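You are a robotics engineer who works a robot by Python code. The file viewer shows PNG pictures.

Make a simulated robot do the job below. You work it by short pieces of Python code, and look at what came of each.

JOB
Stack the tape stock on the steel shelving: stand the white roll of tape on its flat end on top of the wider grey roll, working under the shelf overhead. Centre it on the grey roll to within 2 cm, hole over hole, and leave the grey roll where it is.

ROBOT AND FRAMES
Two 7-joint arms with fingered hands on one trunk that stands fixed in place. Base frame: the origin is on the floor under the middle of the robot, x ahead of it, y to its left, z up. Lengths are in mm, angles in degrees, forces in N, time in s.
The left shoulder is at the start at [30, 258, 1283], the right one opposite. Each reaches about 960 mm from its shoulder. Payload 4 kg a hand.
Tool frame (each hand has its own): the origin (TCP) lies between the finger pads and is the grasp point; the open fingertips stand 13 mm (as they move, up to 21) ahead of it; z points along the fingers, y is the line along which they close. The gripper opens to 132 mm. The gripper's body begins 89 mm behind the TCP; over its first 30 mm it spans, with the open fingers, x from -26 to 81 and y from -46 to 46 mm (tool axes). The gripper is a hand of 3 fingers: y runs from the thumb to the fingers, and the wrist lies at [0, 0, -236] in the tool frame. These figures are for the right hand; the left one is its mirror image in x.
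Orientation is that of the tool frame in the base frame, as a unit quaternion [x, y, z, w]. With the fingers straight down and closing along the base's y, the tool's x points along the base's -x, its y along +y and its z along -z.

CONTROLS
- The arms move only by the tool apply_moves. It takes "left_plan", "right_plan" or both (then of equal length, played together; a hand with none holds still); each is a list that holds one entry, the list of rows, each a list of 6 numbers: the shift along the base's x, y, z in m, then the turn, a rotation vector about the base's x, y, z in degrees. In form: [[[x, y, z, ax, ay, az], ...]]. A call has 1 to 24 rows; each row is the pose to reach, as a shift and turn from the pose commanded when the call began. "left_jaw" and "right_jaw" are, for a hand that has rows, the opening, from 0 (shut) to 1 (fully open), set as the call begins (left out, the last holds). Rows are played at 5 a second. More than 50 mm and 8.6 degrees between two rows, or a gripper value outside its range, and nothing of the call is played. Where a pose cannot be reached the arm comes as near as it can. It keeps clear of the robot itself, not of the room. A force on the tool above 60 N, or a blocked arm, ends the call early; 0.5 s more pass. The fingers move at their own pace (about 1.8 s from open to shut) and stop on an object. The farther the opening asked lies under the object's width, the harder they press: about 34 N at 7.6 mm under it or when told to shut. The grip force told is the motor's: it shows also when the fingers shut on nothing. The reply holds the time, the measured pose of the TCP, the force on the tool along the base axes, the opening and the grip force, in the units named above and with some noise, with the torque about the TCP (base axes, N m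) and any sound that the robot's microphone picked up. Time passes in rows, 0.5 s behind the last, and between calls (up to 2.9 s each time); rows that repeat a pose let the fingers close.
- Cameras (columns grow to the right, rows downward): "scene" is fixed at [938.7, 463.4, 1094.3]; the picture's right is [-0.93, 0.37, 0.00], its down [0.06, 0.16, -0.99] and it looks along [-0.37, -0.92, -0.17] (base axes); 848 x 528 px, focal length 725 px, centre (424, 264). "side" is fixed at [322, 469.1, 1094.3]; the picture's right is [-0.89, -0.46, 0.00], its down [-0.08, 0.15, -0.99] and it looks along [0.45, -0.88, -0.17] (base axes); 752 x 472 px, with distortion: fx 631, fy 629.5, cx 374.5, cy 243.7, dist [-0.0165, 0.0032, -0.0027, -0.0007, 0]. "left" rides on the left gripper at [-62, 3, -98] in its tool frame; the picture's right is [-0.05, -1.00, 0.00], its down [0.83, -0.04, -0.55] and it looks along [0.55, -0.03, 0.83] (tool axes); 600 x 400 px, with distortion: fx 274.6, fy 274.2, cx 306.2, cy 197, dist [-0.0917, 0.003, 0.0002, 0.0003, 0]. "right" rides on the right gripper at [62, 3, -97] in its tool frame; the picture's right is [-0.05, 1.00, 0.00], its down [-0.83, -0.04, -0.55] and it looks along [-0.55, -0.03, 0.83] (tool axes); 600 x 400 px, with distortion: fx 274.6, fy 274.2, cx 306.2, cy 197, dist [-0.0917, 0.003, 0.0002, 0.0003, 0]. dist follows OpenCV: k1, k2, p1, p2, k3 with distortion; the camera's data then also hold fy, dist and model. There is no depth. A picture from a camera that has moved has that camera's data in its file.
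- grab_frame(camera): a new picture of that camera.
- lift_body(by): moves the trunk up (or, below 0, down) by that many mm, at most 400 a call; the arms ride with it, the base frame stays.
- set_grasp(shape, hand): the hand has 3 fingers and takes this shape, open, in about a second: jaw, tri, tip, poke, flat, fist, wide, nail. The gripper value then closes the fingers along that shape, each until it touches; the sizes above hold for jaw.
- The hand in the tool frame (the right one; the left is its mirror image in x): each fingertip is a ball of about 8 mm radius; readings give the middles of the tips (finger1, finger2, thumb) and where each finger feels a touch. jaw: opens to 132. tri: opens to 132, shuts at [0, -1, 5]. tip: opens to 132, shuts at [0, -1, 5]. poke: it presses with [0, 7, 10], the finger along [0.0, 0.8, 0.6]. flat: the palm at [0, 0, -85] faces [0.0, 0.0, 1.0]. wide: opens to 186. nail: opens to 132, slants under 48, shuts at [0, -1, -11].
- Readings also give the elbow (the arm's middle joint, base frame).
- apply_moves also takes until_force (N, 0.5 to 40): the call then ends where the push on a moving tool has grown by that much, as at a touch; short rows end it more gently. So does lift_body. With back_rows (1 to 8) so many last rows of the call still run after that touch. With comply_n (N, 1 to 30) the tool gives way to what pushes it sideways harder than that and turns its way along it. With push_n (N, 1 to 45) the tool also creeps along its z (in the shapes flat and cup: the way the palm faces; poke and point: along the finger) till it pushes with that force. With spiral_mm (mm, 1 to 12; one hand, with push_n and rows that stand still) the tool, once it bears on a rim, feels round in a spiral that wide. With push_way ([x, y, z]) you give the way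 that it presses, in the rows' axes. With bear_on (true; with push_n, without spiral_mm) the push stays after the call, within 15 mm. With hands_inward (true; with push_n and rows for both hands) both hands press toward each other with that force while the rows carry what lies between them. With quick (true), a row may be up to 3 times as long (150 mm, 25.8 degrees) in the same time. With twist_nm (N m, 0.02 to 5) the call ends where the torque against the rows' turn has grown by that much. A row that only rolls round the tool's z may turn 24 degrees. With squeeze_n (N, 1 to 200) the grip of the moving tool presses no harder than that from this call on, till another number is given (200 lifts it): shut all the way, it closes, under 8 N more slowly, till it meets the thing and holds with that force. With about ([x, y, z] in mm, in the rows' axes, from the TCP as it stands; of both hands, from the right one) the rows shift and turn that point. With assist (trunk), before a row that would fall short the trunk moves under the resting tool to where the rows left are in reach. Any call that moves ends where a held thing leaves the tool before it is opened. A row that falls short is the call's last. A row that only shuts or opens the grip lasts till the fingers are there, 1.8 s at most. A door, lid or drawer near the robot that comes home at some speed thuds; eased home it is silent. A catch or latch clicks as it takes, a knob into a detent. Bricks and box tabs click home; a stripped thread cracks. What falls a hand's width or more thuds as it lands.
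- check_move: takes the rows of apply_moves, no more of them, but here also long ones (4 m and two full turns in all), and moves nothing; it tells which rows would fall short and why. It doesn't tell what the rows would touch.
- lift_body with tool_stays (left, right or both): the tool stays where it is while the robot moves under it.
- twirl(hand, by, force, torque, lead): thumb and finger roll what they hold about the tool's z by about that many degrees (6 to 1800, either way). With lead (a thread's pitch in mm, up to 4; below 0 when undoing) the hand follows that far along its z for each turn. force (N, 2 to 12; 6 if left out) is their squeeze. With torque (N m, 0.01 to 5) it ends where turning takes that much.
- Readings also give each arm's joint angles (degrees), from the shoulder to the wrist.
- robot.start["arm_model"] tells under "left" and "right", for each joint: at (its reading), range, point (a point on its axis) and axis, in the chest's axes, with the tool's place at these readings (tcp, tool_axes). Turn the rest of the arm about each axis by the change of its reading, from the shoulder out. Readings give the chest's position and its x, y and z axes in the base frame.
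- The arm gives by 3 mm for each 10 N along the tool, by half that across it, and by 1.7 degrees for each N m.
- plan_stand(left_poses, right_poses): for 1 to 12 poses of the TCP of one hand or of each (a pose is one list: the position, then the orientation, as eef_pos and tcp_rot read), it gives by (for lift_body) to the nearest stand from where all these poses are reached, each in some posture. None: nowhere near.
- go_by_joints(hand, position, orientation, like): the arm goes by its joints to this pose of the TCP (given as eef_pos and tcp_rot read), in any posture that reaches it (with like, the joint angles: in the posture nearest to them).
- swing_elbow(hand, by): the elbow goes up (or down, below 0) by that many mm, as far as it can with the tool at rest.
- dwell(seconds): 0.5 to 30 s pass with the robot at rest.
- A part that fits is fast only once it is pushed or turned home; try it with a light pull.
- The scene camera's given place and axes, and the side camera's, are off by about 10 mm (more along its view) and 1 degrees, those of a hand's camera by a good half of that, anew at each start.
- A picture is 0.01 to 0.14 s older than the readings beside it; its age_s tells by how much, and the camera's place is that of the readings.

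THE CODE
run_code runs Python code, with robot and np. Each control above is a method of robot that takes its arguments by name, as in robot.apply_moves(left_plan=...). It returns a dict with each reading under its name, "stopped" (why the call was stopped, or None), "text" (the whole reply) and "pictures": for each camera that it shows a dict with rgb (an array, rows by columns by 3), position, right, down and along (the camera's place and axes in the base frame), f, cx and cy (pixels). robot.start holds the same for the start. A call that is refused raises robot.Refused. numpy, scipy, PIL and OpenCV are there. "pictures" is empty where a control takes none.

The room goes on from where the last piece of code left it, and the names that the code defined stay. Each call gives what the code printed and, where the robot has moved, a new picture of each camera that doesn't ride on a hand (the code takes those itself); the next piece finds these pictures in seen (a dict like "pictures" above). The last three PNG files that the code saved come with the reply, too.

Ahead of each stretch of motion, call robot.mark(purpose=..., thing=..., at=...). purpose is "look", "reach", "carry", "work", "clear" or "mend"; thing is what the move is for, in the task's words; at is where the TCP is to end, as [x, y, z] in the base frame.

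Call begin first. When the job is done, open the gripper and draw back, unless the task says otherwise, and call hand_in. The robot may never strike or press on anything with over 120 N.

Request:
begin()

```text
The code runs in /workdir/runs/start0.
time: 0.0
left_eef_pos: [561.3, 70.3, 1094.1]
left_tcp_rot: [0.0, 1.0, 0.001, -0.001]
left_contact_force: [0.1, -1.1, 0.2]
left_moment: [0.01, -0.05, 0.0]
left_grip_width: 132.1
left_grip_force: 0.1
left_shape: jaw
left_fingertips: [[-11.6, 74.6, 5.0], [12.3, 74.4, 4.9], [0.6, -75.2, 4.3]]
left_joint angles: [90.0, 25.5, -77.4, 76.9, -95.7, 100.0, -39.4]
left_elbow: [352.7, 379.3, 1270.4]
right_eef_pos: [369.4, -323.2, 1059.7]
right_tcp_rot: [0.0, 1.0, 0.0, 0.0]
right_contact_force: [0.5, -0.7, -0.2]
right_moment: [0.03, -0.03, -0.01]
right_grip_width: 132.1
right_grip_force: 0.1
right_shape: jaw
right_fingertips: [[12.5, 74.3, 5.1], [-12.0, 74.1, 4.8], [0.0, -74.8, 3.8]]
right_joint angles: [30.9, 69.7, -17.9, 123.4, -99.7, 108.7, 129.7]
right_elbow: [116.7, -573.5, 1184.9]
trunk travel left (down, up): [-311.0, 151.0]
chest position: [-5.9, -2.5, 1284.0]
chest axes: [[0.998, 0.0001, -0.0632], [0.0, 1.0, 0.0011], [0.0632, -0.0011, 0.998]]
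at 0 s; pictures: scene, side
```

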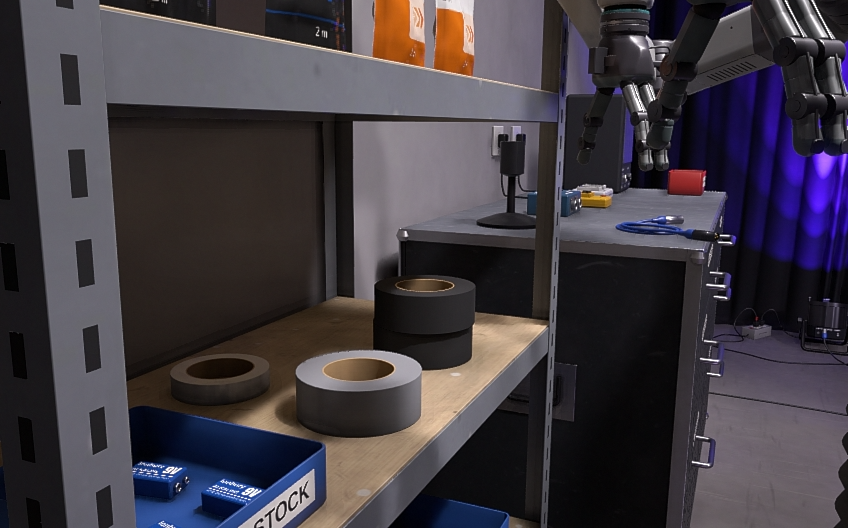

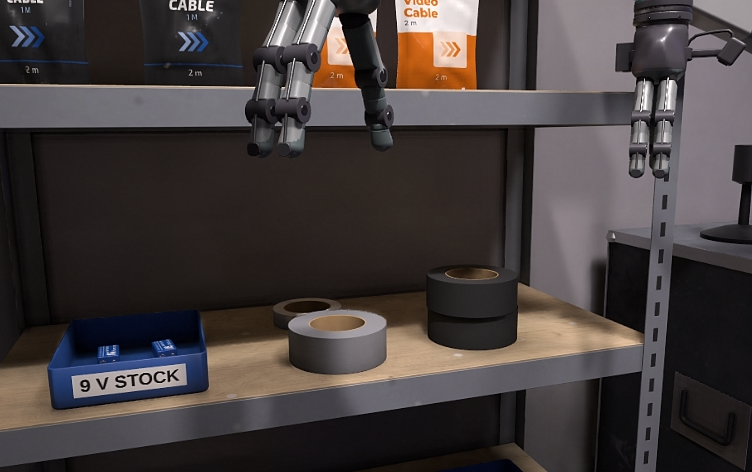

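```python
import numpy as np, cv2, json
from PIL import Image
print(robot.start.keys())
for k,v in robot.start['pictures'].items():
    print(k,{a:(b if a!='rgb' else b.shape) for a,b in v.items()})
print(robot.start['arm_model'])
P0=robot.start['pictures']
def save(img,name,box=None,s=1):
    if box: img=img[box[1]:box[3],box[0]:box[2]]
    if s!=1: img=cv2.resize(img,None,fx=s,fy=s,interpolation=cv2.INTER_CUBIC)
    Image.fromarray(img).save(name)
save(P0['scene']['rgb'],'a.png',(140,250,500,460),4)
save(P0['side']['rgb'],'b.png',(240,240,540,400),4)
L=robot.grab_frame(camera='left'); R=robot.grab_frame(camera='right')
print(L.keys())
```

```text
dict_keys(['stopped', 'text', 'time', 'left_eef_pos', 'left_tcp_rot', 'left_contact_force', 'left_moment', 'left_grip_width', 'left_grip_force', 'left_shape', 'left_fingertips', 'left_joint angles', 'left_elbow', 'right_eef_pos', 'right_tcp_rot', 'right_contact_force', 'right_moment', 'right_grip_width', 'right_grip_force', 'right_shape', 'right_fingertips', 'right_joint angles', 'right_elbow', 'trunk travel left (down, up)', 'chest position', 'chest axes', 'pictures', 'arm_model'])
scene {'position': array([ 938.7,  463.4, 1094.3]), 'right': array([-0.9286,  0.3711,  0.    ]), 'down': array([ 0.0623,  0.1559, -0.9858]), 'along': array([-0.3658, -0.9154, -0.1679]), 'f': 725.3, 'cx': 424.0, 'cy': 264.0, 'age_s': 0.031, 'rgb': (528, 848, 3)}
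right {'position': array([ 309. , -319.6, 1157.9]), 'right': array([ 5.140e-02,  9.987e-01, -3.000e-04]), 'down': array([ 0.8306, -0.0426,  0.5552]), 'along': array([ 0.5545, -0.0289, -0.8317]), 'f': 274.6, 'cx': 306.2, 'cy': 197.0, 'fy': 274.2, 'dist': array([-0.0917,  0.003 ,  0.0002,  0.0003,  0.    ]), 'model': 'radial', 'age_s': 0.024, 'rgb': (400, 600, 3)}
left {'position': array([ 623.2,   72.4, 1190.9]), 'right': array([ 0.0512, -0.9987, -0.0014]), 'down': array([-0.8308, -0.0434,  0.5548]), 'along': array([-0.5542, -0.0273, -0.832 ]), 'f': 274.6, 'cx': 306.2, 'cy': 197.0, 'fy': 274.2, 'dist': array([-0.0917,  0.003 ,  0.0002,  0.0003,  0.    ]), 'model': 'radial', 'age_s': 0.025, 'rgb': (400, 600, 3)}
side {'position': array([ 322. ,  469.1, 1094.3]), 'right': array([-0.8887, -0.4584,  0.    ]), 'down': array([-0.0767,  0.1487, -0.9859]), 'along': array([ 0.4519, -0.8762, -0.1673]), 'f': 631.0, 'cx': 374.5, 'cy': 243.7, 'fy': 629.5, 'dist': array([-0.0165,  0.0032, -0.0027, -0.0007,  0.    ]), 'model': 'radial', 'age_s': 0.036, 'rgb': (472, 752, 3)}
{'left': {'at': [90.02, 25.46, -77.43, 76.9, -95.69, 100.0, -39.39], 'range': [[-66.0, 170.0], [-23.0, 147.0], [-147.0, 147.0], [2.0, 144.0], [-164.0, 164.0], [-115.0, 115.0], [-172.0, 172.0]], 'point': [[35.8, 186.1, 0.5], [35.8, 259.6, 0.4], [127.8, 303.4, 0.7], [355.6, 377.8, 8.3], [453.3, 306.7, 32.4], [558.2, 72.7, 83.6], [561.8, 72.6, 28.8]], 'axis': [[-0.0001, -1.0, 0.0011], [-0.0036, 0.0011, 1.0], [-0.9029, -0.4297, -0.0027], [0.097, -0.1977, -0.9755], [-0.6124, 0.7608, -0.2151], [0.7711, 0.6347, 0.0497], [-0.0654, 0.0013, 0.9979]], 'slides': [False, False, False, False, False, False, False], 'tcp': [573.6, 72.4, -152.2], 'tool_axes': [[-0.9979, -0.0002, -0.0654], [-0.0001, 1.0, -0.0013], [0.0654, -0.0013, -0.9979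]]}, 'right': {'at': [30.89, 69.66, -17.9, 123.41, -99.67, 108.75, 129.71], 'range': [[-66.0, 170.0], [-23.0, 147.0], [-147.0, 147.0], [2.0, 144.0], [-164.0, 164.0], [-115.0, 115.0], [-172.0, 172.0]], 'point': [[35.7, -183.2, 0.9], [35.7, -256.7, 1.0], [54.0, -352.3, -29.2], [127.0, -571.9, -92.0], [232.6, -522.5, -51.9], [369.8, -319.0, 38.3], [373.4, -319.1, -16.6]], 'axis': [[-0.0001, -1.0, 0.0011], [-0.8565, -0.0005, -0.5162], [0.1793, -0.938, -0.2966], [-0.1973, -0.3297, 0.9232], [0.7058, 0.6059, 0.3672], [-0.6376, 0.7692, -0.0436], [0.0657, -0.0022, -0.9978]], 'slides': [False, False, False, False, False, False, False], 'tcp': [385.3, -319.5, -197.6], 'tool_axes': [[-0.9978, -0.0001, -0.0657], [0.0, 1.0, -0.0022], [0.0657, -0.0022, -0.9978]]}}
dict_keys(['stopped', 'text', 'taken', 'pictures'])
at 0 s; pictures: a.png, b.png
```

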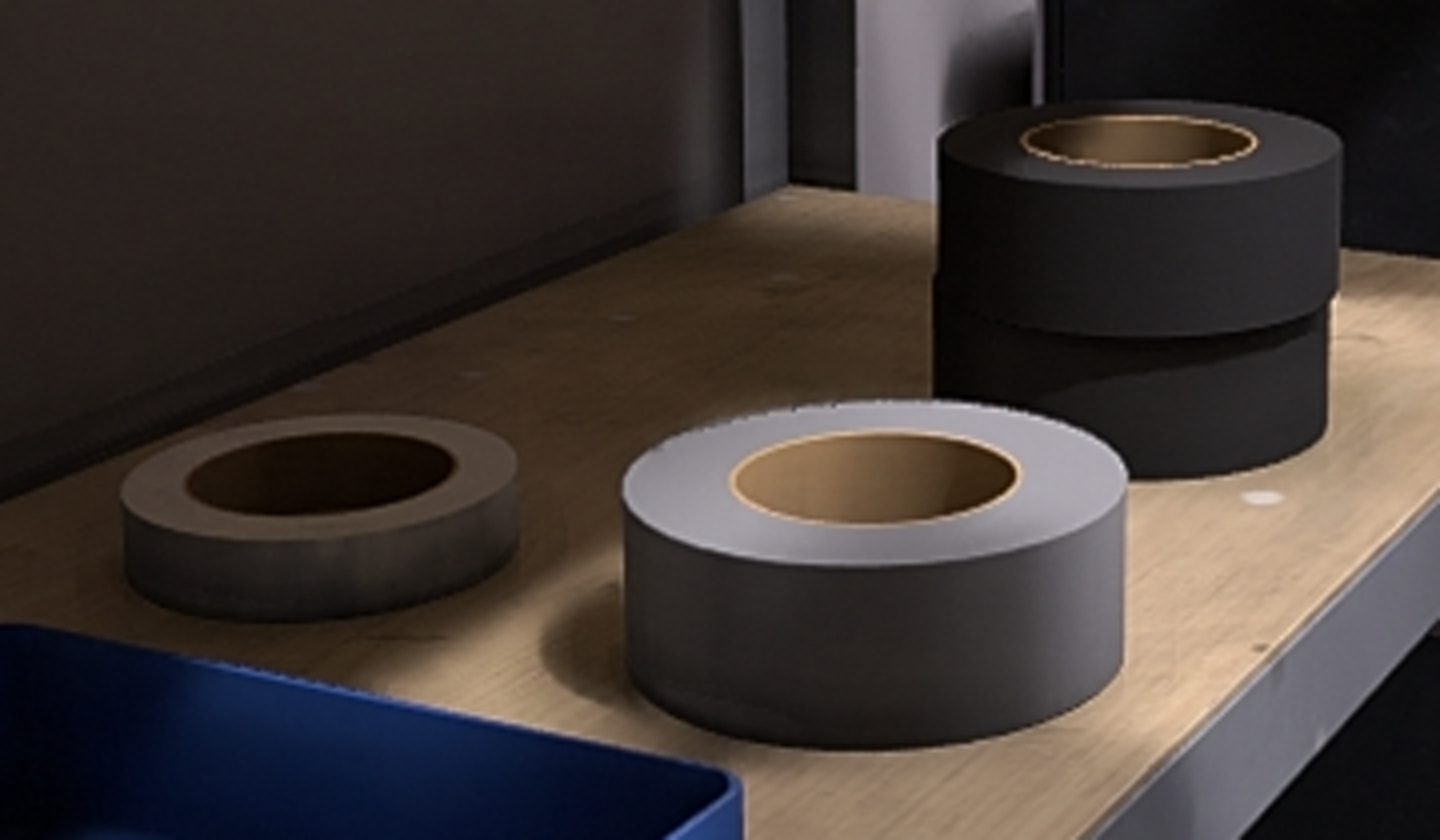

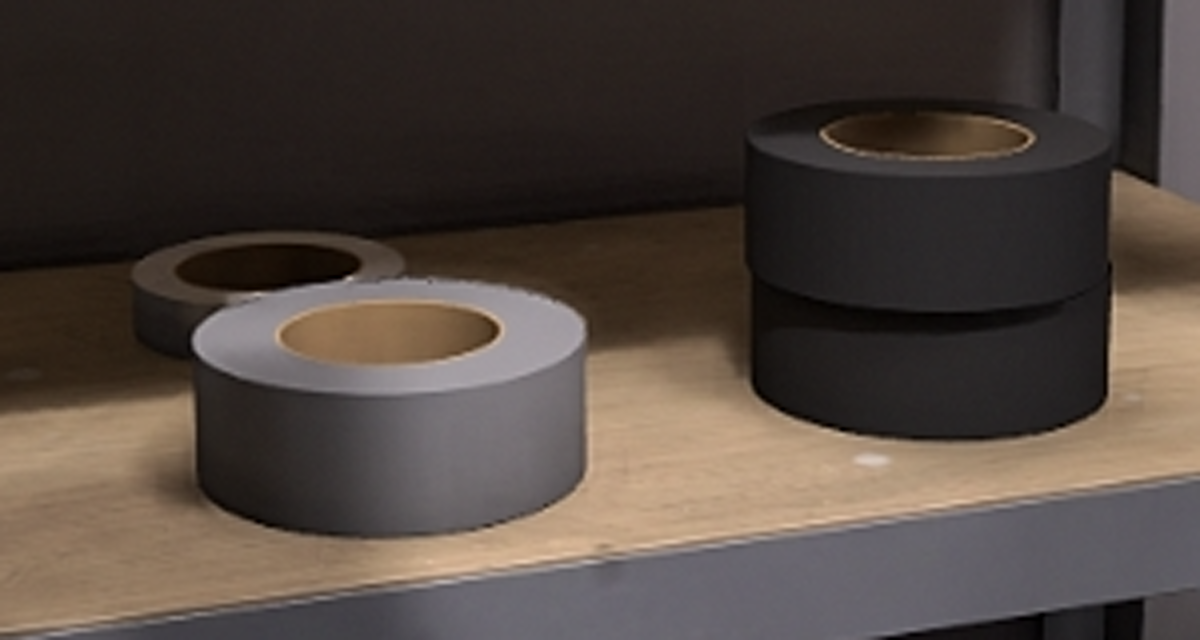

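```python
save(L['pictures']['left']['rgb'],'a.png',s=2)
save(R['pictures']['right']['rgb'],'b.png',s=2)
g=(255*(P0['scene']['rgb']/255.)**0.55).astype(np.uint8)
save(g,'c.png',s=2)
```

```text
at 0 s; pictures: a.png, b.png, c.png
```

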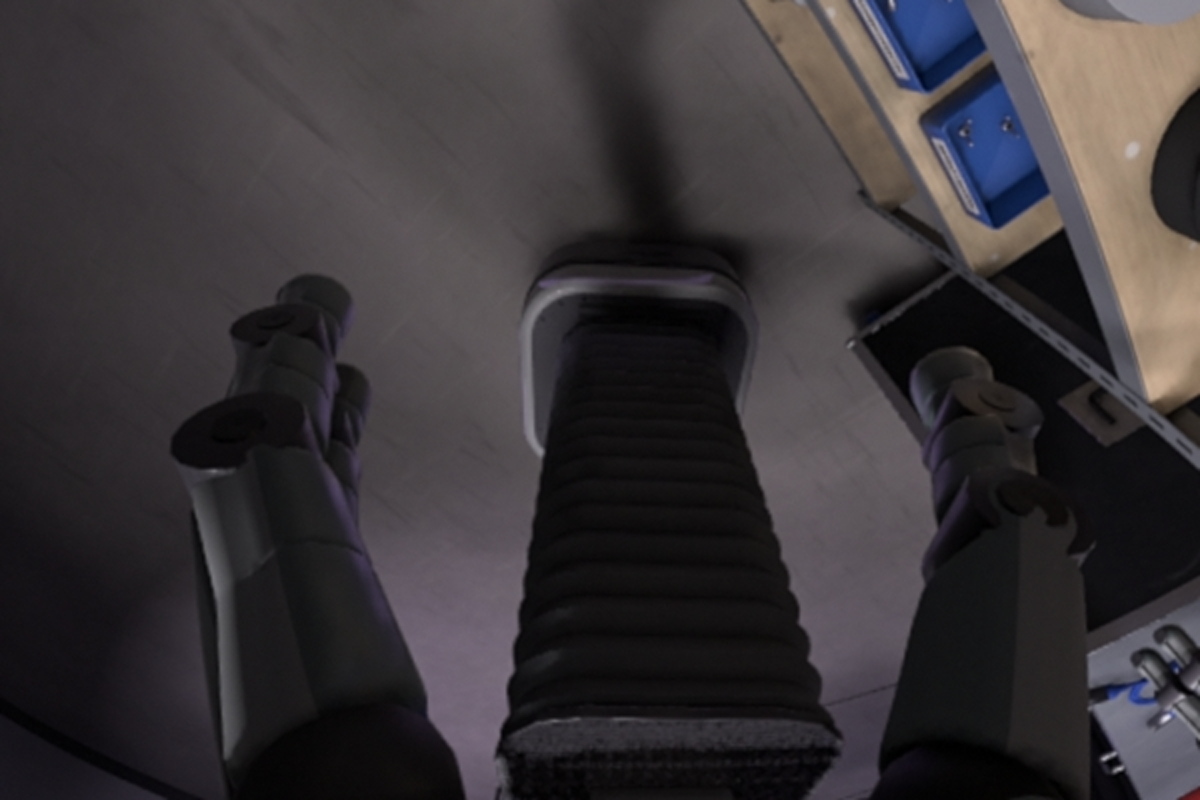

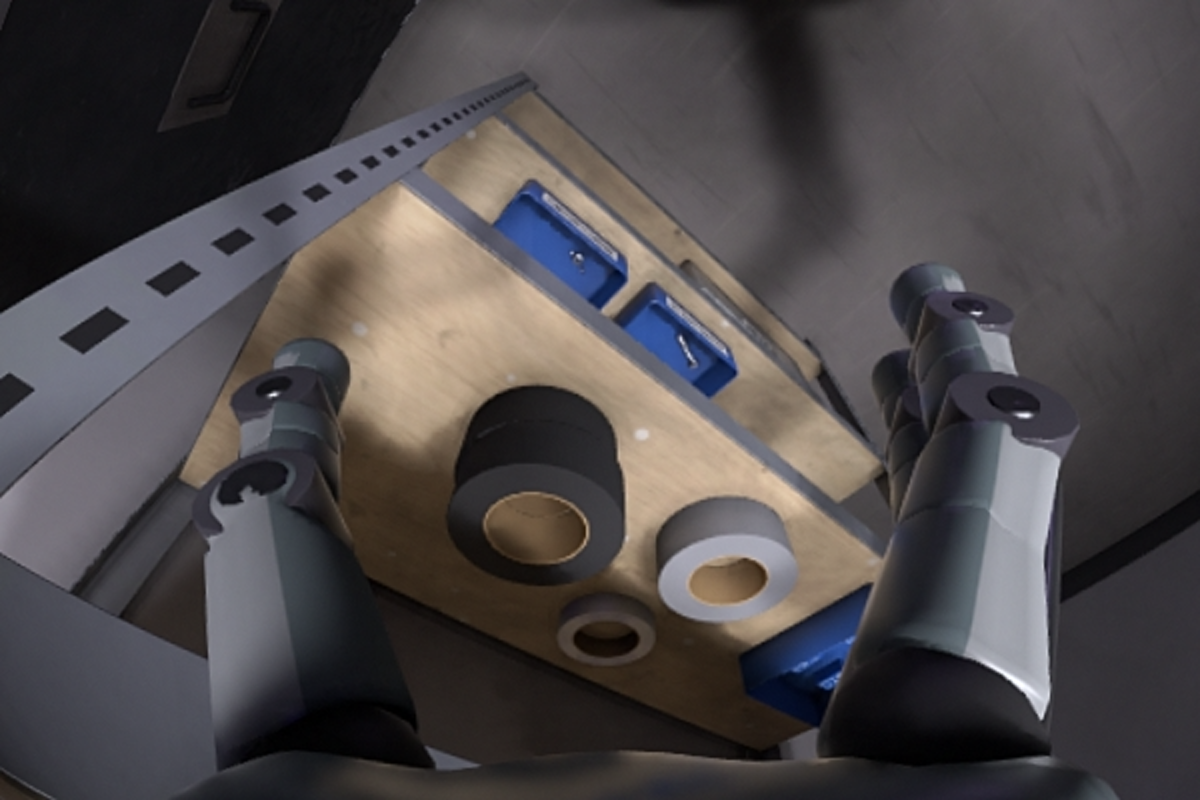

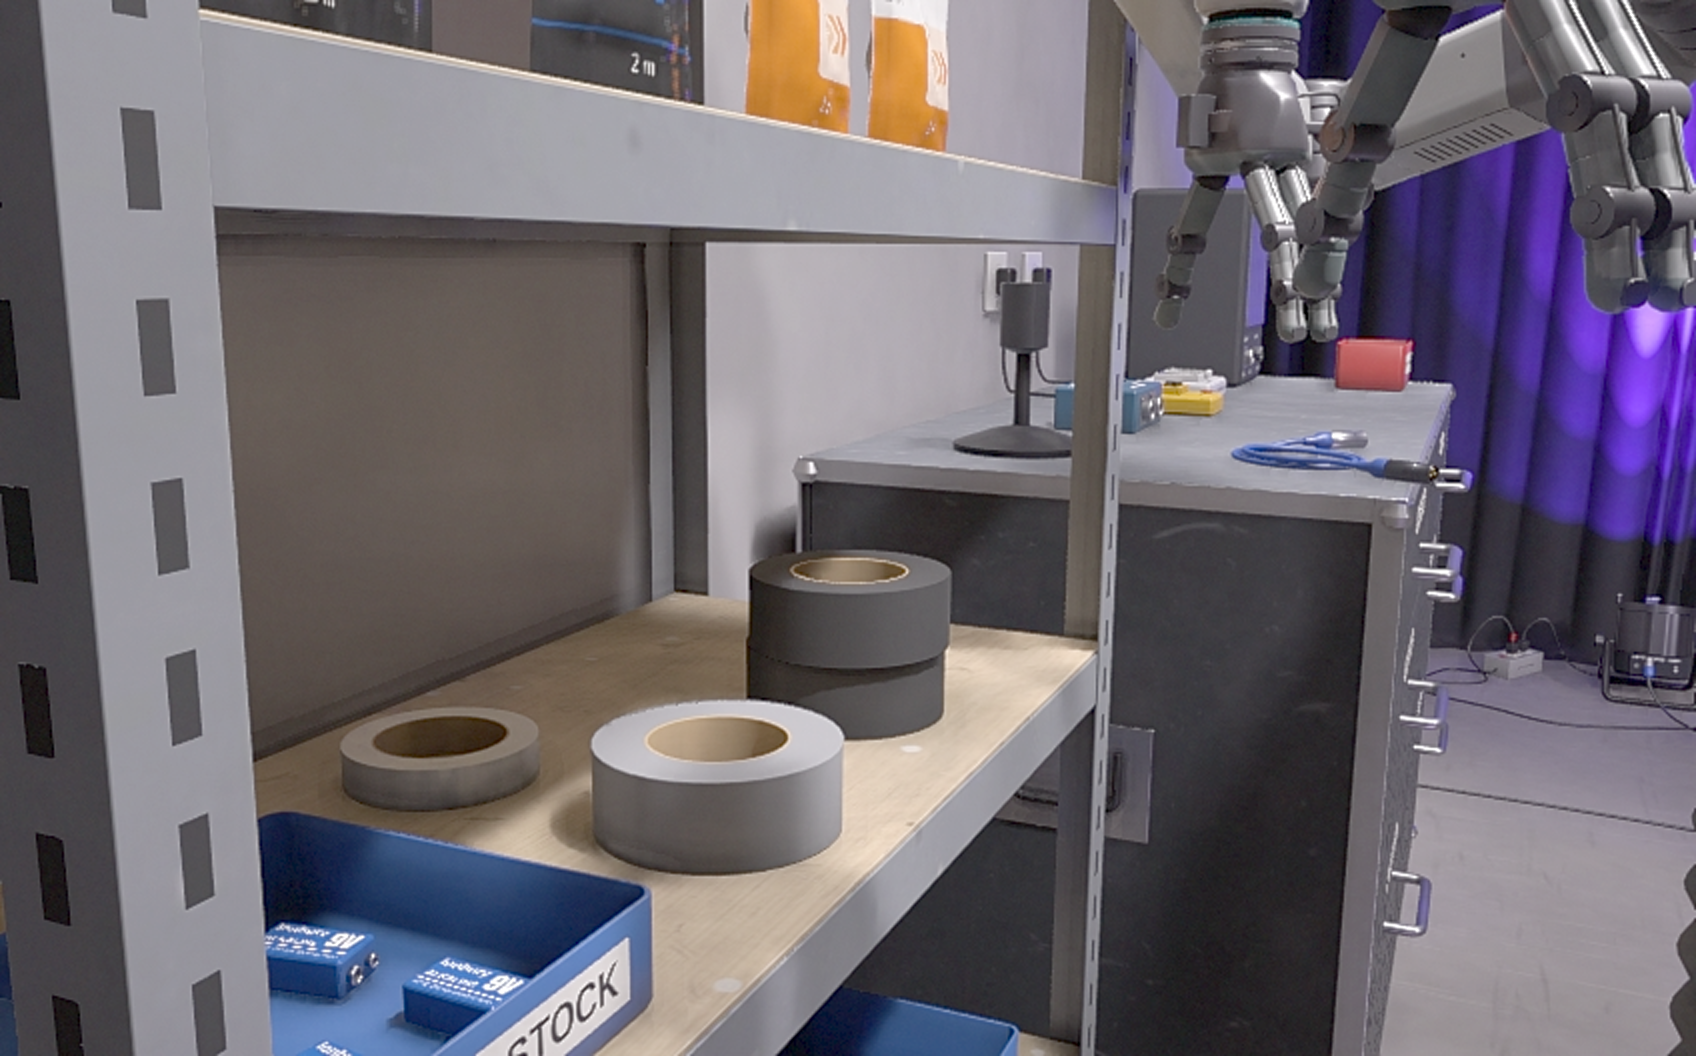

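```python
from scipy.optimize import least_squares
from scipy.spatial.transform import Rotation as Rot
def camR(c):
    M=np.array([c['right'],c['down'],c['along']],float)
    u,s,vt=np.linalg.svd(M); return u@vt
def Kd(c):
    K=np.array([[c['f'],0,c['cx']],[0,c.get('fy',c['f']),c['cy']],[0,0,1.]])
    return K,np.array(c.get('dist',np.zeros(5)),float)
def proj(c,X):
    X=np.atleast_2d(np.array(X,float)); K,d=Kd(c)
    Y=(X-c['position'])@camR(c).T
    return cv2.projectPoints(Y,np.zeros(3),np.zeros(3),K,d)[0].reshape(-1,2)
def ray(c,uv):
    K,d=Kd(c)
    p=cv2.undistortPointsIter(np.array([[uv]],float),K,d,None,None,(3,100,1e-9)).ravel()
    v=camR(c).T@np.array([p[0],p[1],1]); return v/np.linalg.norm(v)
def tri(obs):
    A=np.zeros((3,3));b=np.zeros(3)
    for c,uv in obs:
        v=ray(c,uv);M=np.eye(3)-np.outer(v,v);A+=M;b+=M@c['position']
    X=np.linalg.solve(A,b)
    return X,[np.round(proj(c,X)[0]-uv,1) for c,uv in obs]
def onz(c,uv,z):
    v=ray(c,uv);return c['position']+v*(z-c['position'][2])/v[2]
S,D,Rr,Lf=P0['scene'],P0['side'],R['pictures']['right'],L['pictures']['left']
pts={'grey':[(S,(358.4,369.1)),(D,(337.1,322.6)),(Rr,(363.8,290))],
'white':[(S,(219.9,368.1)),(D,(306.6,306.4)),(Rr,(302.8,317.8))],
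'black':[(S,(424.4,284.9)),(D,(471.6,273.4)),(Rr,(267.8,263.3))],
'dot':[(S,(455.1,373.9)),(D,(457.4,354.9)),(Rr,(320.8,216.8)),(Lf,(565.8,74.8))],
'corner':[(S,(548,324)),(D,(643,343)),(Rr,(200,90))]}
for k,o in pts.items():
    print(k,*tri(o)); print('   ',tri(o[:2])[0])
save((255*(Rr['rgb']/255.)**0.6).astype(np.uint8),'a.png',(200,170,440,370),6)
save((255*(D['rgb']/255.)**0.6).astype(np.uint8),'b.png',s=2)
```

```text
grey [ 733.07332982 -235.00741143  850.29112043] [array([0.1, 9. ]), array([ 5.6, -1.1]), array([1.3, 5.2])]
    [ 735.1401311  -225.64504935  856.99389164]
white [ 859.5897284  -354.19464978  827.41013017] [array([ 1.3, 11.2]), array([ 5.2, -0.7]), array([0.6, 6.5])]
    [ 861.02383534 -343.46646975  836.2774798 ]
black [ 597.99228798 -386.5527186   902.06413827] [array([0.4, 6.8]), array([ 5.1, -1.2]), array([0.7, 6.8])]
    [ 601.90641126 -376.57259993  907.52575035]
dot [ 592.08940151 -307.29780185  805.36436608] [array([-1.6,  7.9]), array([ 2.8, -1.5]), array([1.8, 3.9]), array([1.7, 3.9])]
    [ 592.66546191 -299.3729653   811.82392208]
corner [ 373.2999727  -451.00960927  816.56485815] [array([-0.5,  3.9]), array([ 1.1, -4.5]), array([ 0.9, -0.4])]
    [ 374.07605561 -446.77210844  817.47097181]
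at 0 s; pictures: a.png, b.png
```

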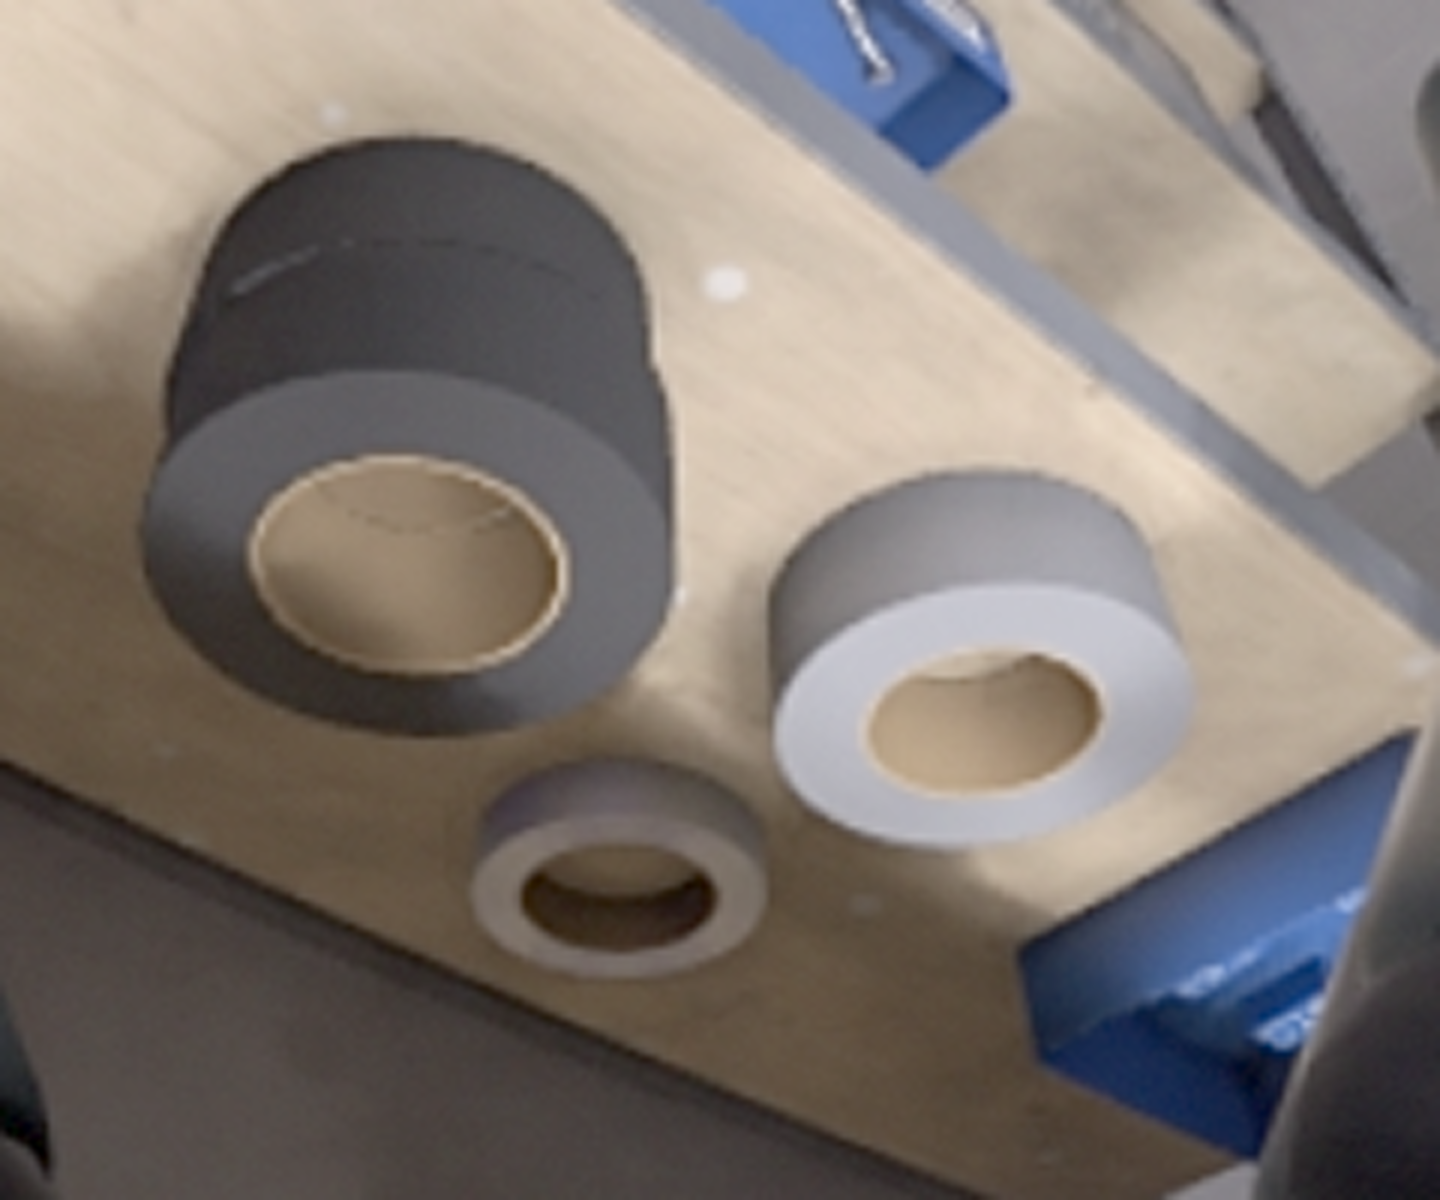

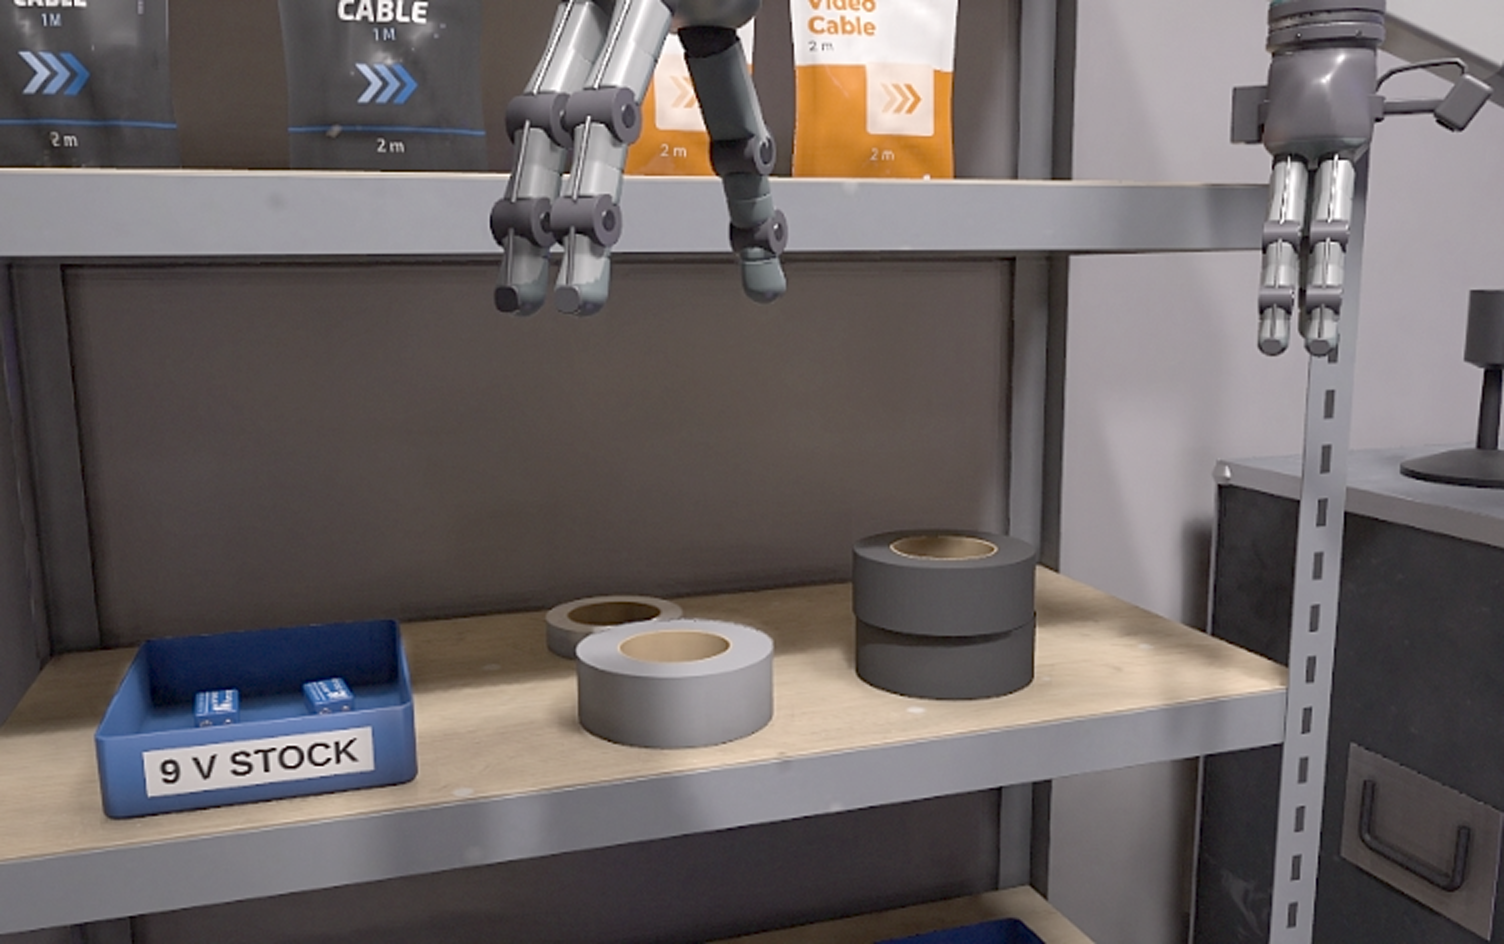

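```python
st=robot.start
def tips(r,h):
    Rm=Rot.from_quat(r[h+'_tcp_rot']); return Rm.apply(np.array(r[h+'_fingertips']))+np.array(r[h+'_eef_pos'])
TL,TR=tips(st,'left'),tips(st,'right')
print(TL,TR)
for n,c in [('S',S),('D',D),('R',Rr),('L',Lf)]:
    print(n,np.round(proj(c,TL),1),np.round(proj(c,TR),1))
def gam(img,g=0.6): return (255*(img/255.)**g).astype(np.uint8)
save(gam(S['rgb']),'a.png',(560,70,848,190),5)
a=cv2.resize(gam(D['rgb'])[90:180,230:410],None,fx=5,fy=5,interpolation=cv2.INTER_CUBIC)
b=cv2.resize(gam(D['rgb'])[100:190,610:700],None,fx=5,fy=5,interpolation=cv2.INTER_CUBIC)
save(np.hstack([a,b]),'b.png')
```

```text
[[ 572.89012602  144.90987398 1089.22601975]
 [ 548.99037342  144.70962658 1089.37341925]
 [ 560.69125082   -4.89125082 1089.6508175 ]] [[ 356.9 -248.9 1054.6]
 [ 381.4 -249.1 1054.9]
 [ 369.4 -398.  1055.9]]
S [[800.9 149.2]
 [830.1 148.8]
 [650.4 146.5]] [[653.6 174. ]
 [636.8 174.1]
 [575.1 168.6]]
D [[256.6 144.9]
 [288.1 144.9]
 [380.7 142.4]] [[662.1 175.6]
 [636.8 174.7]
 [658.1 167.9]]
R [[655.4 315. ]
 [650.6 299.5]
 [641.8 358.6]] [[480.3 148.1]
 [465.5 196.9]
 [141.2 190.2]]
L [[128.4 154.9]
 [143.5 201.7]
 [468.8 195.1]] [[574.8 336.2]
 [587.9 323.9]
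 [651.7 315.1]]
at 0 s; pictures: a.png, b.png
```

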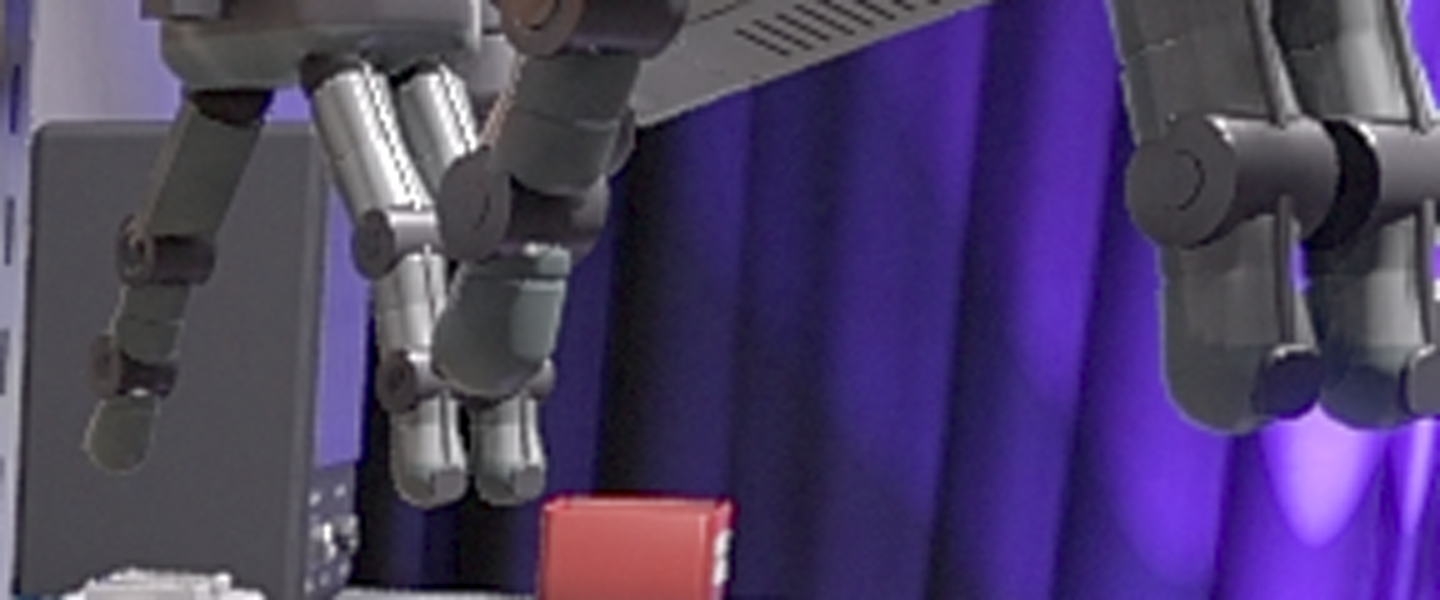

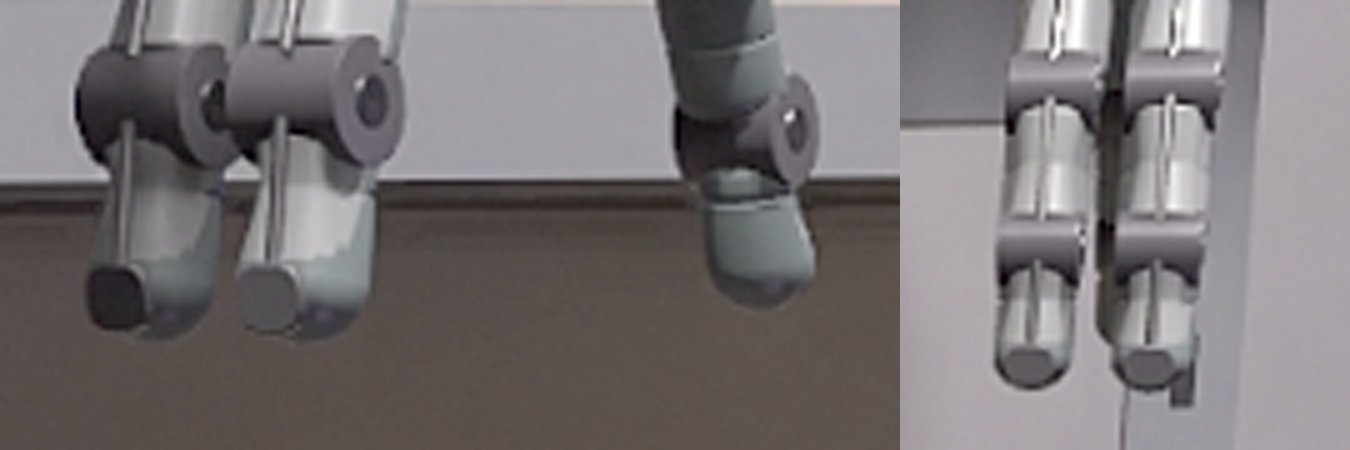

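```python
cams0={'S':S,'D':D,'R':Rr,'L':Lf}
def adj(c,p):
    c2=dict(c); Rm=camR(c)
    c2['position']=c['position']+Rm.T@p[:3]
    Rn=Rot.from_rotvec(np.radians(p[3:6])).as_matrix()@Rm
    c2['right'],c2['down'],c2['along']=Rn
    return c2
known=[('S',TR[2],(583.2,157.8)),('S',TR[1],(645,163.6)),('S',TR[0],(661,163.2)),('S',TL[2],(657,138.2)),('S',TL[0],(805.2,144)),('S',TL[1],(834.6,143.2)),
('D',TL[0],(260.6,146.2)),('D',TL[1],(292,146.2)),('D',TL[2],(382,141)),('D',TR[1],(636.2,170)),('D',TR[0],(660,170)),
('R',TR[0],(463.5,149.5)),('R',TR[2],(156,187)),('R',TR[1],(452,191)),('L',TL[0],(158,155)),('L',TL[2],(474,192)),('L',TL[1],(169,198))]
shelfpts={'dot':{'S':(455.1,373.9),'D':(457.4,354.9),'R':(320.6,216.9),'L':(565.8,74.8)},
'dot2':{'S':(363,492.5),'D':(231.3,395.8),'R':(435.4,280.4)},
'dot3':{'D':(572.3,322.8),'R':(179.3,164.3)},
'spot':{'S':(454.6,411.6),'D':(390.4,376.9),'R':(381.3,234.6)},
'dot4':{'D':(245.3,333.3),'R':(343.3,320.4)}}
def cS(l): return [(140+(x+.5)/4-.5,250+(y+.5)/4-.5) for x,y in l]
def cD(l): return [(240+(x+.5)/4-.5,240+(y+.5)/4-.5) for x,y in l]
def cR(l): return [(200+(x+.5)/6-.5,170+(y+.5)/6-.5) for x,y in l]
# circle obs: (roll, which) -> cam -> pts
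circ={('g','to'):{'S':cS([(622,488),(1128,474),(875,400),(875,566)]),'D':cD([(192,340),(587,328),(390,279),(390,393)]),'R':cR([(774,740),(1194,690),(1010,584),(960,848)])},
('g','ti'):{'S':cS([(729,482),(1022,475),(875,430),(875,525)]),'D':cD([(275,336),(505,330),(390,298),(390,367)]),'R':cR([(864,735),(1106,708),(1000,646),(970,799)])},
('g','bo'):{'S':cS([(875,750),(700,722),(1050,719)]),'D':cD([(390,537),(260,519),(520,517)]),'R':cR([(980,470),(850,510),(1100,502)])},
('w','to'):{'S':cS([(120,492),(518,462),(340,414),(300,540)]),'D':cD([(131,275),(270,231),(405,262)]),'R':cR([(472,895),(768,893),(620,813),(620,978)])},
('w','ti'):{'S':cS([(184,482),(459,465),(330,431),(315,517)]),'D':cD([(174,271),(362,264),(270,243)]),'R':cR([(519,895),(719,895),(620,840),(620,951)])},
('w','bo'):{'S':cS([(300,621),(180,606),(440,598)]),'R':cR([(620,757),(530,780),(710,784)])},
('k','to'):{'S':cS([(938,148),(1342,141),(1140,100),(1140,186)]),'D':cD([(746,138),(1112,141),(928,98),(928,176)]),'R':cR([(142,535),(672,560),(400,369),(420,737)])},
('k','ti'):{'S':cS([(1020,142),(1259,141),(1140,114),(1140,168)]),'D':cD([(820,134),(1036,137),(928,110),(928,160)]),'R':cR([(249,555),(569,573),(400,452),(420,676)])}}
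th=np.linspace(0,2*np.pi,721)
def circ3(x,y,z,r): return np.c_[x+r*np.cos(th),y+r*np.sin(th),np.full_like(th,z)]
def cdist(c,C,pts):
    q=proj(c,C); out=[]
    for p in pts:
        d=np.linalg.norm(q[:-1]-p,axis=1); i=d.argmin()
        t=q[i+1]-q[i-1 if i else -2]; t/=np.linalg.norm(t)
        out.append(t[0]*(p[1]-q[i][1])-t[1]*(p[0]-q[i][0]))
    return out
names=list(shelfpts)
def unpack(x):
    cs={k:adj(cams0[k],x[6*i:6*i+6]) for i,k in enumerate('SDRL')}
    zs=x[24]; rolls={k:x[25+5*i:30+5*i] for i,k in enumerate('gwk')}
    P={k:np.r_[x[40+2*i:42+2*i],zs] for i,k in enumerate(names)}
    return cs,zs,rolls,P
def res(x):
    cs,zs,rolls,P=unpack(x); r=[]
    for i,k in enumerate('SDRL'):
        s=1 if i<2 else .6
        r+=list(x[6*i:6*i+6]/(np.array([7,7,14,.7,.7,.7])*s))
    for k,X,uv in known: r+=list((proj(cs[k],X)[0]-uv)/(1.2 if k in'SD' else 3))
    for n,o in shelfpts.items():
        for k,uv in o.items(): r+=list((proj(cs[k],P[n])[0]-uv)/.5)
    for (n,w),o in circ.items():
        cx,cy,h,ro,ri=rolls[n]
        C=circ3(cx,cy,zs+(h if w[0]=='t' else 0),ro if w[1]=='o' else ri)
        for k,p in o.items(): r+=list(np.array(cdist(cs[k],C,np.array(p)))/.5)
    return np.array(r)
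x0=np.r_[np.zeros(24),805,733,-235,48,70,40,860,-354,24,58,40,598,-386,96,70,40]
for n in names: x0=np.r_[x0,onz(D,shelfpts[n]['D'],805)[:2]]
sol=least_squares(res,x0,diff_step=None,x_scale=1.0,loss='soft_l1',max_nfev=60)
cs,zs,rolls,P=unpack(sol.x)
np.set_printoptions(precision=2,suppress=True,linewidth=150)
print(sol.x[:24].reshape(4,6),zs,rolls,P,sol.cost)
print(res(sol.x))
cov=np.linalg.inv(sol.jac.T@sol.jac);print(np.sqrt(np.diag(cov))[24:40])
```

```text
[[ -2.24  -0.63 -11.85   1.16   0.49   0.88]
 [ -3.71  -2.65  -4.64   0.47  -0.2   -0.56]
 [ -1.04   1.84 -13.39   0.18  -0.34  -0.28]
 [ -7.29   1.23  -8.7    0.09   0.28  -0.01]] 796.0061795925001 {'g': array([ 742.42, -232.2 ,   47.8 ,   66.  ,   38.55]), 'w': array([ 872.3 , -355.45,   22.94,   55.27,   38.04]), 'k': array([ 607.2 , -391.02,   95.87,   65.95,   39.37])} {'dot': array([ 597.43, -307.75,  796.01]), 'dot2': array([787.51, -63.43, 796.01]), 'dot3': array([ 482.12, -523.23,  796.01]), 'spot': array([ 646.08, -197.33,  796.01]), 'dot4': array([ 921.42, -258.76,  796.01])} 27.260514900444914
[-0.32 -0.09 -0.85  1.66  0.7   1.25 -0.53 -0.38 -0.33  0.67 -0.28 -0.79 -0.25  0.44 -1.59  0.43 -0.8  -0.68 -1.74  0.29 -1.04  0.22  0.67 -0.02
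  0.14 -0.37 -0.41  0.24  0.22  0.68  0.85 -0.4   0.06 -0.42 -0.37  0.16 -0.11 -0.21 -0.13 -0.34 -0.08  0.13 -0.58  0.06  0.48  0.67 -0.25 -0.63
  0.21  0.   -0.41  0.26 -0.3  -0.2   0.08  0.08 -0.    0.18  0.01 -0.16  0.19 -0.87  0.4   0.26 -0.06  0.03  0.12 -0.4  -0.14 -0.32  0.5   0.43
  0.06 -0.56  0.15 -0.05  0.14  0.08  0.32 -1.01  0.5   0.82  0.26 -1.23  0.78  0.33  0.16  0.94 -0.29  0.32  0.64  0.67 -0.87 -0.37  0.27  0.74
  0.27  0.56 -0.05 -0.25 -0.22 -0.5   0.35  0.25  0.35  0.26 -0.87  0.41  0.09  0.18 -0.41 -2.25 -0.13 -0.6  -2.23 -0.4  -0.14 -2.02 -1.2   0.16
 -0.51 -0.07  0.33 -0.33  0.61  0.23  0.06  0.81  0.16  0.59  0.32  0.22  0.3  -0.09 -0.22 -0.14 -0.13 -0.31 -0.27  0.47 -0.74  0.58 -1.69  0.71
  0.84 -0.78 -1.73  1.02  0.94 -0.44 -0.24  0.68  0.13 -0.08 -0.81 -0.83 -1.69 -0.08 -0.26 -0.21 -0.13  0.44  0.57 -0.47 -0.28  1.11  0.16 -0.16
 -0.04  1.13  0.46]
[1.35 1.33 1.6  0.37 0.36 0.3  1.81 2.31 0.52 0.36 0.33 1.03 1.54 0.62 0.44 0.33]
at 0 s; pictures: none, as the robot has not moved
```

```python
S1,D1,R1,L1=[cs[k] for k in 'SDRL']
fe=[onz(D1,(0,430),zs),onz(D1,(300,387.5),zs),onz(D1,(642,343),zs),onz(S1,(548,324),zs),onz(S1,(340,526),zs),onz(R1,(201,90),zs),onz(R1,(440,279),zs)]
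print(np.array(fe))
fe=np.array(fe)[:,:2]; m=fe.mean(0); u=np.linalg.svd(fe-m)[2][0]; u=u*np.sign(u[0]); n=np.array([u[1],-u[0]])
print(u,n,np.degrees(np.arctan2(n[1],n[0])),(fe-m)@n)
G=rolls['g'][:2];W=rolls['w'][:2];B=rolls['k'][:2]
O=m+u*((G-m)@u)
def sh(p): p=np.array(p); return np.r_[(p[:2]-O)@u,(p[:2]-O)@n,p[2:]]
def bs(a,d,z): return np.r_[O+a*u+d*n,z]
print('O',O,'G',sh(G),'W',sh(W),'B',sh(B))
def onfront(c,uv,d=0):
    v=ray(c,uv);t=(d-(c['position'][:2]-O)@n)/(v[:2]@n);return sh(c['position']+t*v)
for nm,c,uv in [('beam low D',D1,(5,128)),('beam low D',D1,(620,125)),('beam top D',D1,(5,84.5)),('beam top D',D1,(620,92)),('beam low S',S1,(110,104)),('beam low S',S1,(555,121.5)),('beam top S',S1,(105,6)),('beam top S',S1,(555,92)),
  ('post R in',D1,(643,343)),('post R out',D1,(663,343)),('post L in',S1,(128,400)),('post L out',S1,(50,400)),('lowbeam',D1,(642,371))]:
    print(nm,onfront(c,uv))
for nm,c,uv in [('bin fr',D1,(208,391)),('bin fl',D1,(53,409)),('back',D1,(250,307)),('back',S1,(335,296)),('back',S1,(130,379)),('back',R1,(187,290)),('back',R1,(380,376)),('backR',D1,(519,282))]:
    print(nm,sh(onz(c,uv,zs)))
X,e=tri([(S1,(140,406)),(D1,(198,310)),(R1,(370,329))]);print('bin back top',sh(X),e)
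X,e=tri([(S1,(324,443)),(D1,(206,351))]);print('bin front top',sh(X),e)
print('TCPs',sh(st['left_eef_pos']),sh(st['right_eef_pos']),'shoulders',sh([30,258,1283]),sh([30,-258,1283]))
print('elbows',sh(st['left_elbow']),sh(st['right_elbow']))
```

```text
[[ 946.1   112.72  796.01]
 [ 728.71 -118.67  796.01]
 [ 374.76 -463.97  796.01]
 [ 368.34 -472.12  796.01]
 [ 818.66  -19.72  796.01]
 [ 375.11 -461.24  796.01]
 [ 783.06  -54.81  796.01]]
[0.71 0.71] [ 0.71 -0.71] -44.92750933654891 [-3.35  6.14 -0.6   0.61 -0.05 -2.28 -0.48]
O [ 674.43 -164.39] G [-0.   96.03] W [  4.47 275.02] B [-207.94  112.45]
beam low D [ 352.44   -0.   1104.12]
beam low D [-363.46   -0.   1103.27]
beam top D [ 348.37    0.   1145.21]
beam top D [-360.48   -0.   1145.53]
beam low S [ 399.01    0.   1104.2 ]
beam low S [-415.84   -0.   1104.74]
beam top S [ 398.19    0.   1145.51]
beam top S [-407.69    0.   1146.08]
post R in [-426.04   -0.    795.54]
post R out [-462.03   -0.    791.21]
post L in [399.98   0.   966.74]
post L out [441.31   0.   981.38]
lowbeam [-427.95    0.    752.76]
bin fr [176.21  31.42 796.01]
bin fl [343.87  35.41 796.01]
back [ 82.79 385.23 796.01]
back [-446.24  389.87  796.01]
back [ 30.82 388.18 796.01]
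back [-233.69  390.16  796.01]
back [439.46 391.92 796.01]
backR [-453.77  386.32  796.01]
bin back top [171.32 219.95 832.42] [array([ 8.5, 10.3]), array([3.8, 7.7]), array([ 0. , 10.7])]
bin front top [175.75  30.91 845.87] [array([-0. , -0.3]), array([-0. ,  0.2])]
TCPs [  86.27 -245.84 1094.1 ] [-327.85 -103.81 1059.7 ] shoulders [-156.05 -754.55 1283.  ] [-521.38 -390.15 1283.  ]
elbows [ 157.72 -611.74 1270.4 ] [-683.53 -105.95 1184.9 ]
at 0 s; pictures: none, as the robot has not moved
```

```python
X,e=tri([(S1,(403,234)),(D1,(611,236))]);print('cab back corner',X,sh(X),e)
zc=X[2]
for uv in [(697,256),(725,192),(697,249),(715,238),(620,227),(685,195),(507,225),(555,216)]:
    print(uv,onz(S1,uv,zc+5),sh(onz(S1,uv,zc+5)))
def ori(yaw,pitch,roll=0):
    y,p=np.radians([yaw,pitch])
    z=np.array([np.cos(y)*np.cos(p),np.sin(y)*np.cos(p),-np.sin(p)])
    x=np.array([np.cos(y)*np.sin(p),np.sin(y)*np.sin(p),np.cos(p)])
    return Rot.from_matrix(np.c_[x,np.cross(z,x),z])*Rot.from_rotvec([0,0,np.radians(roll)])
for yaw in (-35,-20,-5):
  for pit in (40,48):
    q=list(ori(yaw,pit).as_quat())
    poses=[[*W,818]+q,[*W,880]+q,[*G,880]+q,[*G,866]+q]
    r=robot.plan_stand(right_poses=[[float(v) for v in p] for p in poses]);print(yaw,pit,r)
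```

```text
cab back corner [ 469.06 -864.48  884.8 ] [-640.7   349.01  884.8 ] [array([0. , 0.1]), array([ 0. , -0.1])]
(697, 256) [  92.3  -467.37  889.8 ] [-625.61 -198.18  889.8 ]
(725, 192) [ -883.75 -1438.75   889.8 ] [-2002.66  -203.22   889.8 ]
(697, 249) [  41.9  -524.43  889.8 ] [-701.61 -193.56  889.8 ]
(715, 238) [ -85.2  -618.84  889.8 ] [-858.21 -216.87  889.8 ]
(620, 227) [   1.3  -802.75  889.8 ] [-927.34  -25.76  889.8 ]
(685, 195) [ -666.31 -1380.42   889.8 ] [-1807.8    -90.47   889.8 ]
(507, 225) [ 222.07 -896.35  889.8 ] [-837.69  196.65  889.8 ]
(555, 216) [   36.34 -1007.85   889.8 ] [-1047.8   143.9   889.8]
-35 40 {'stopped': None, 'text': 'by: -300.0', 'by': -300.0, 'pictures': {}}
-35 48 {'stopped': None, 'text': 'by: -300.0', 'by': -300.0, 'pictures': {}}
-20 40 {'stopped': None, 'text': 'by: -300.0', 'by': -300.0, 'pictures': {}}
-20 48 {'stopped': None, 'text': 'by: -300.0', 'by': -300.0, 'pictures': {}}
-5 40 {'stopped': None, 'text': 'by: -300.0', 'by': -300.0, 'pictures': {}}
-5 48 {'stopped': None, 'text': 'by: -300.0', 'by': -300.0, 'pictures': {}}
at 0 s; pictures: scene, side
```

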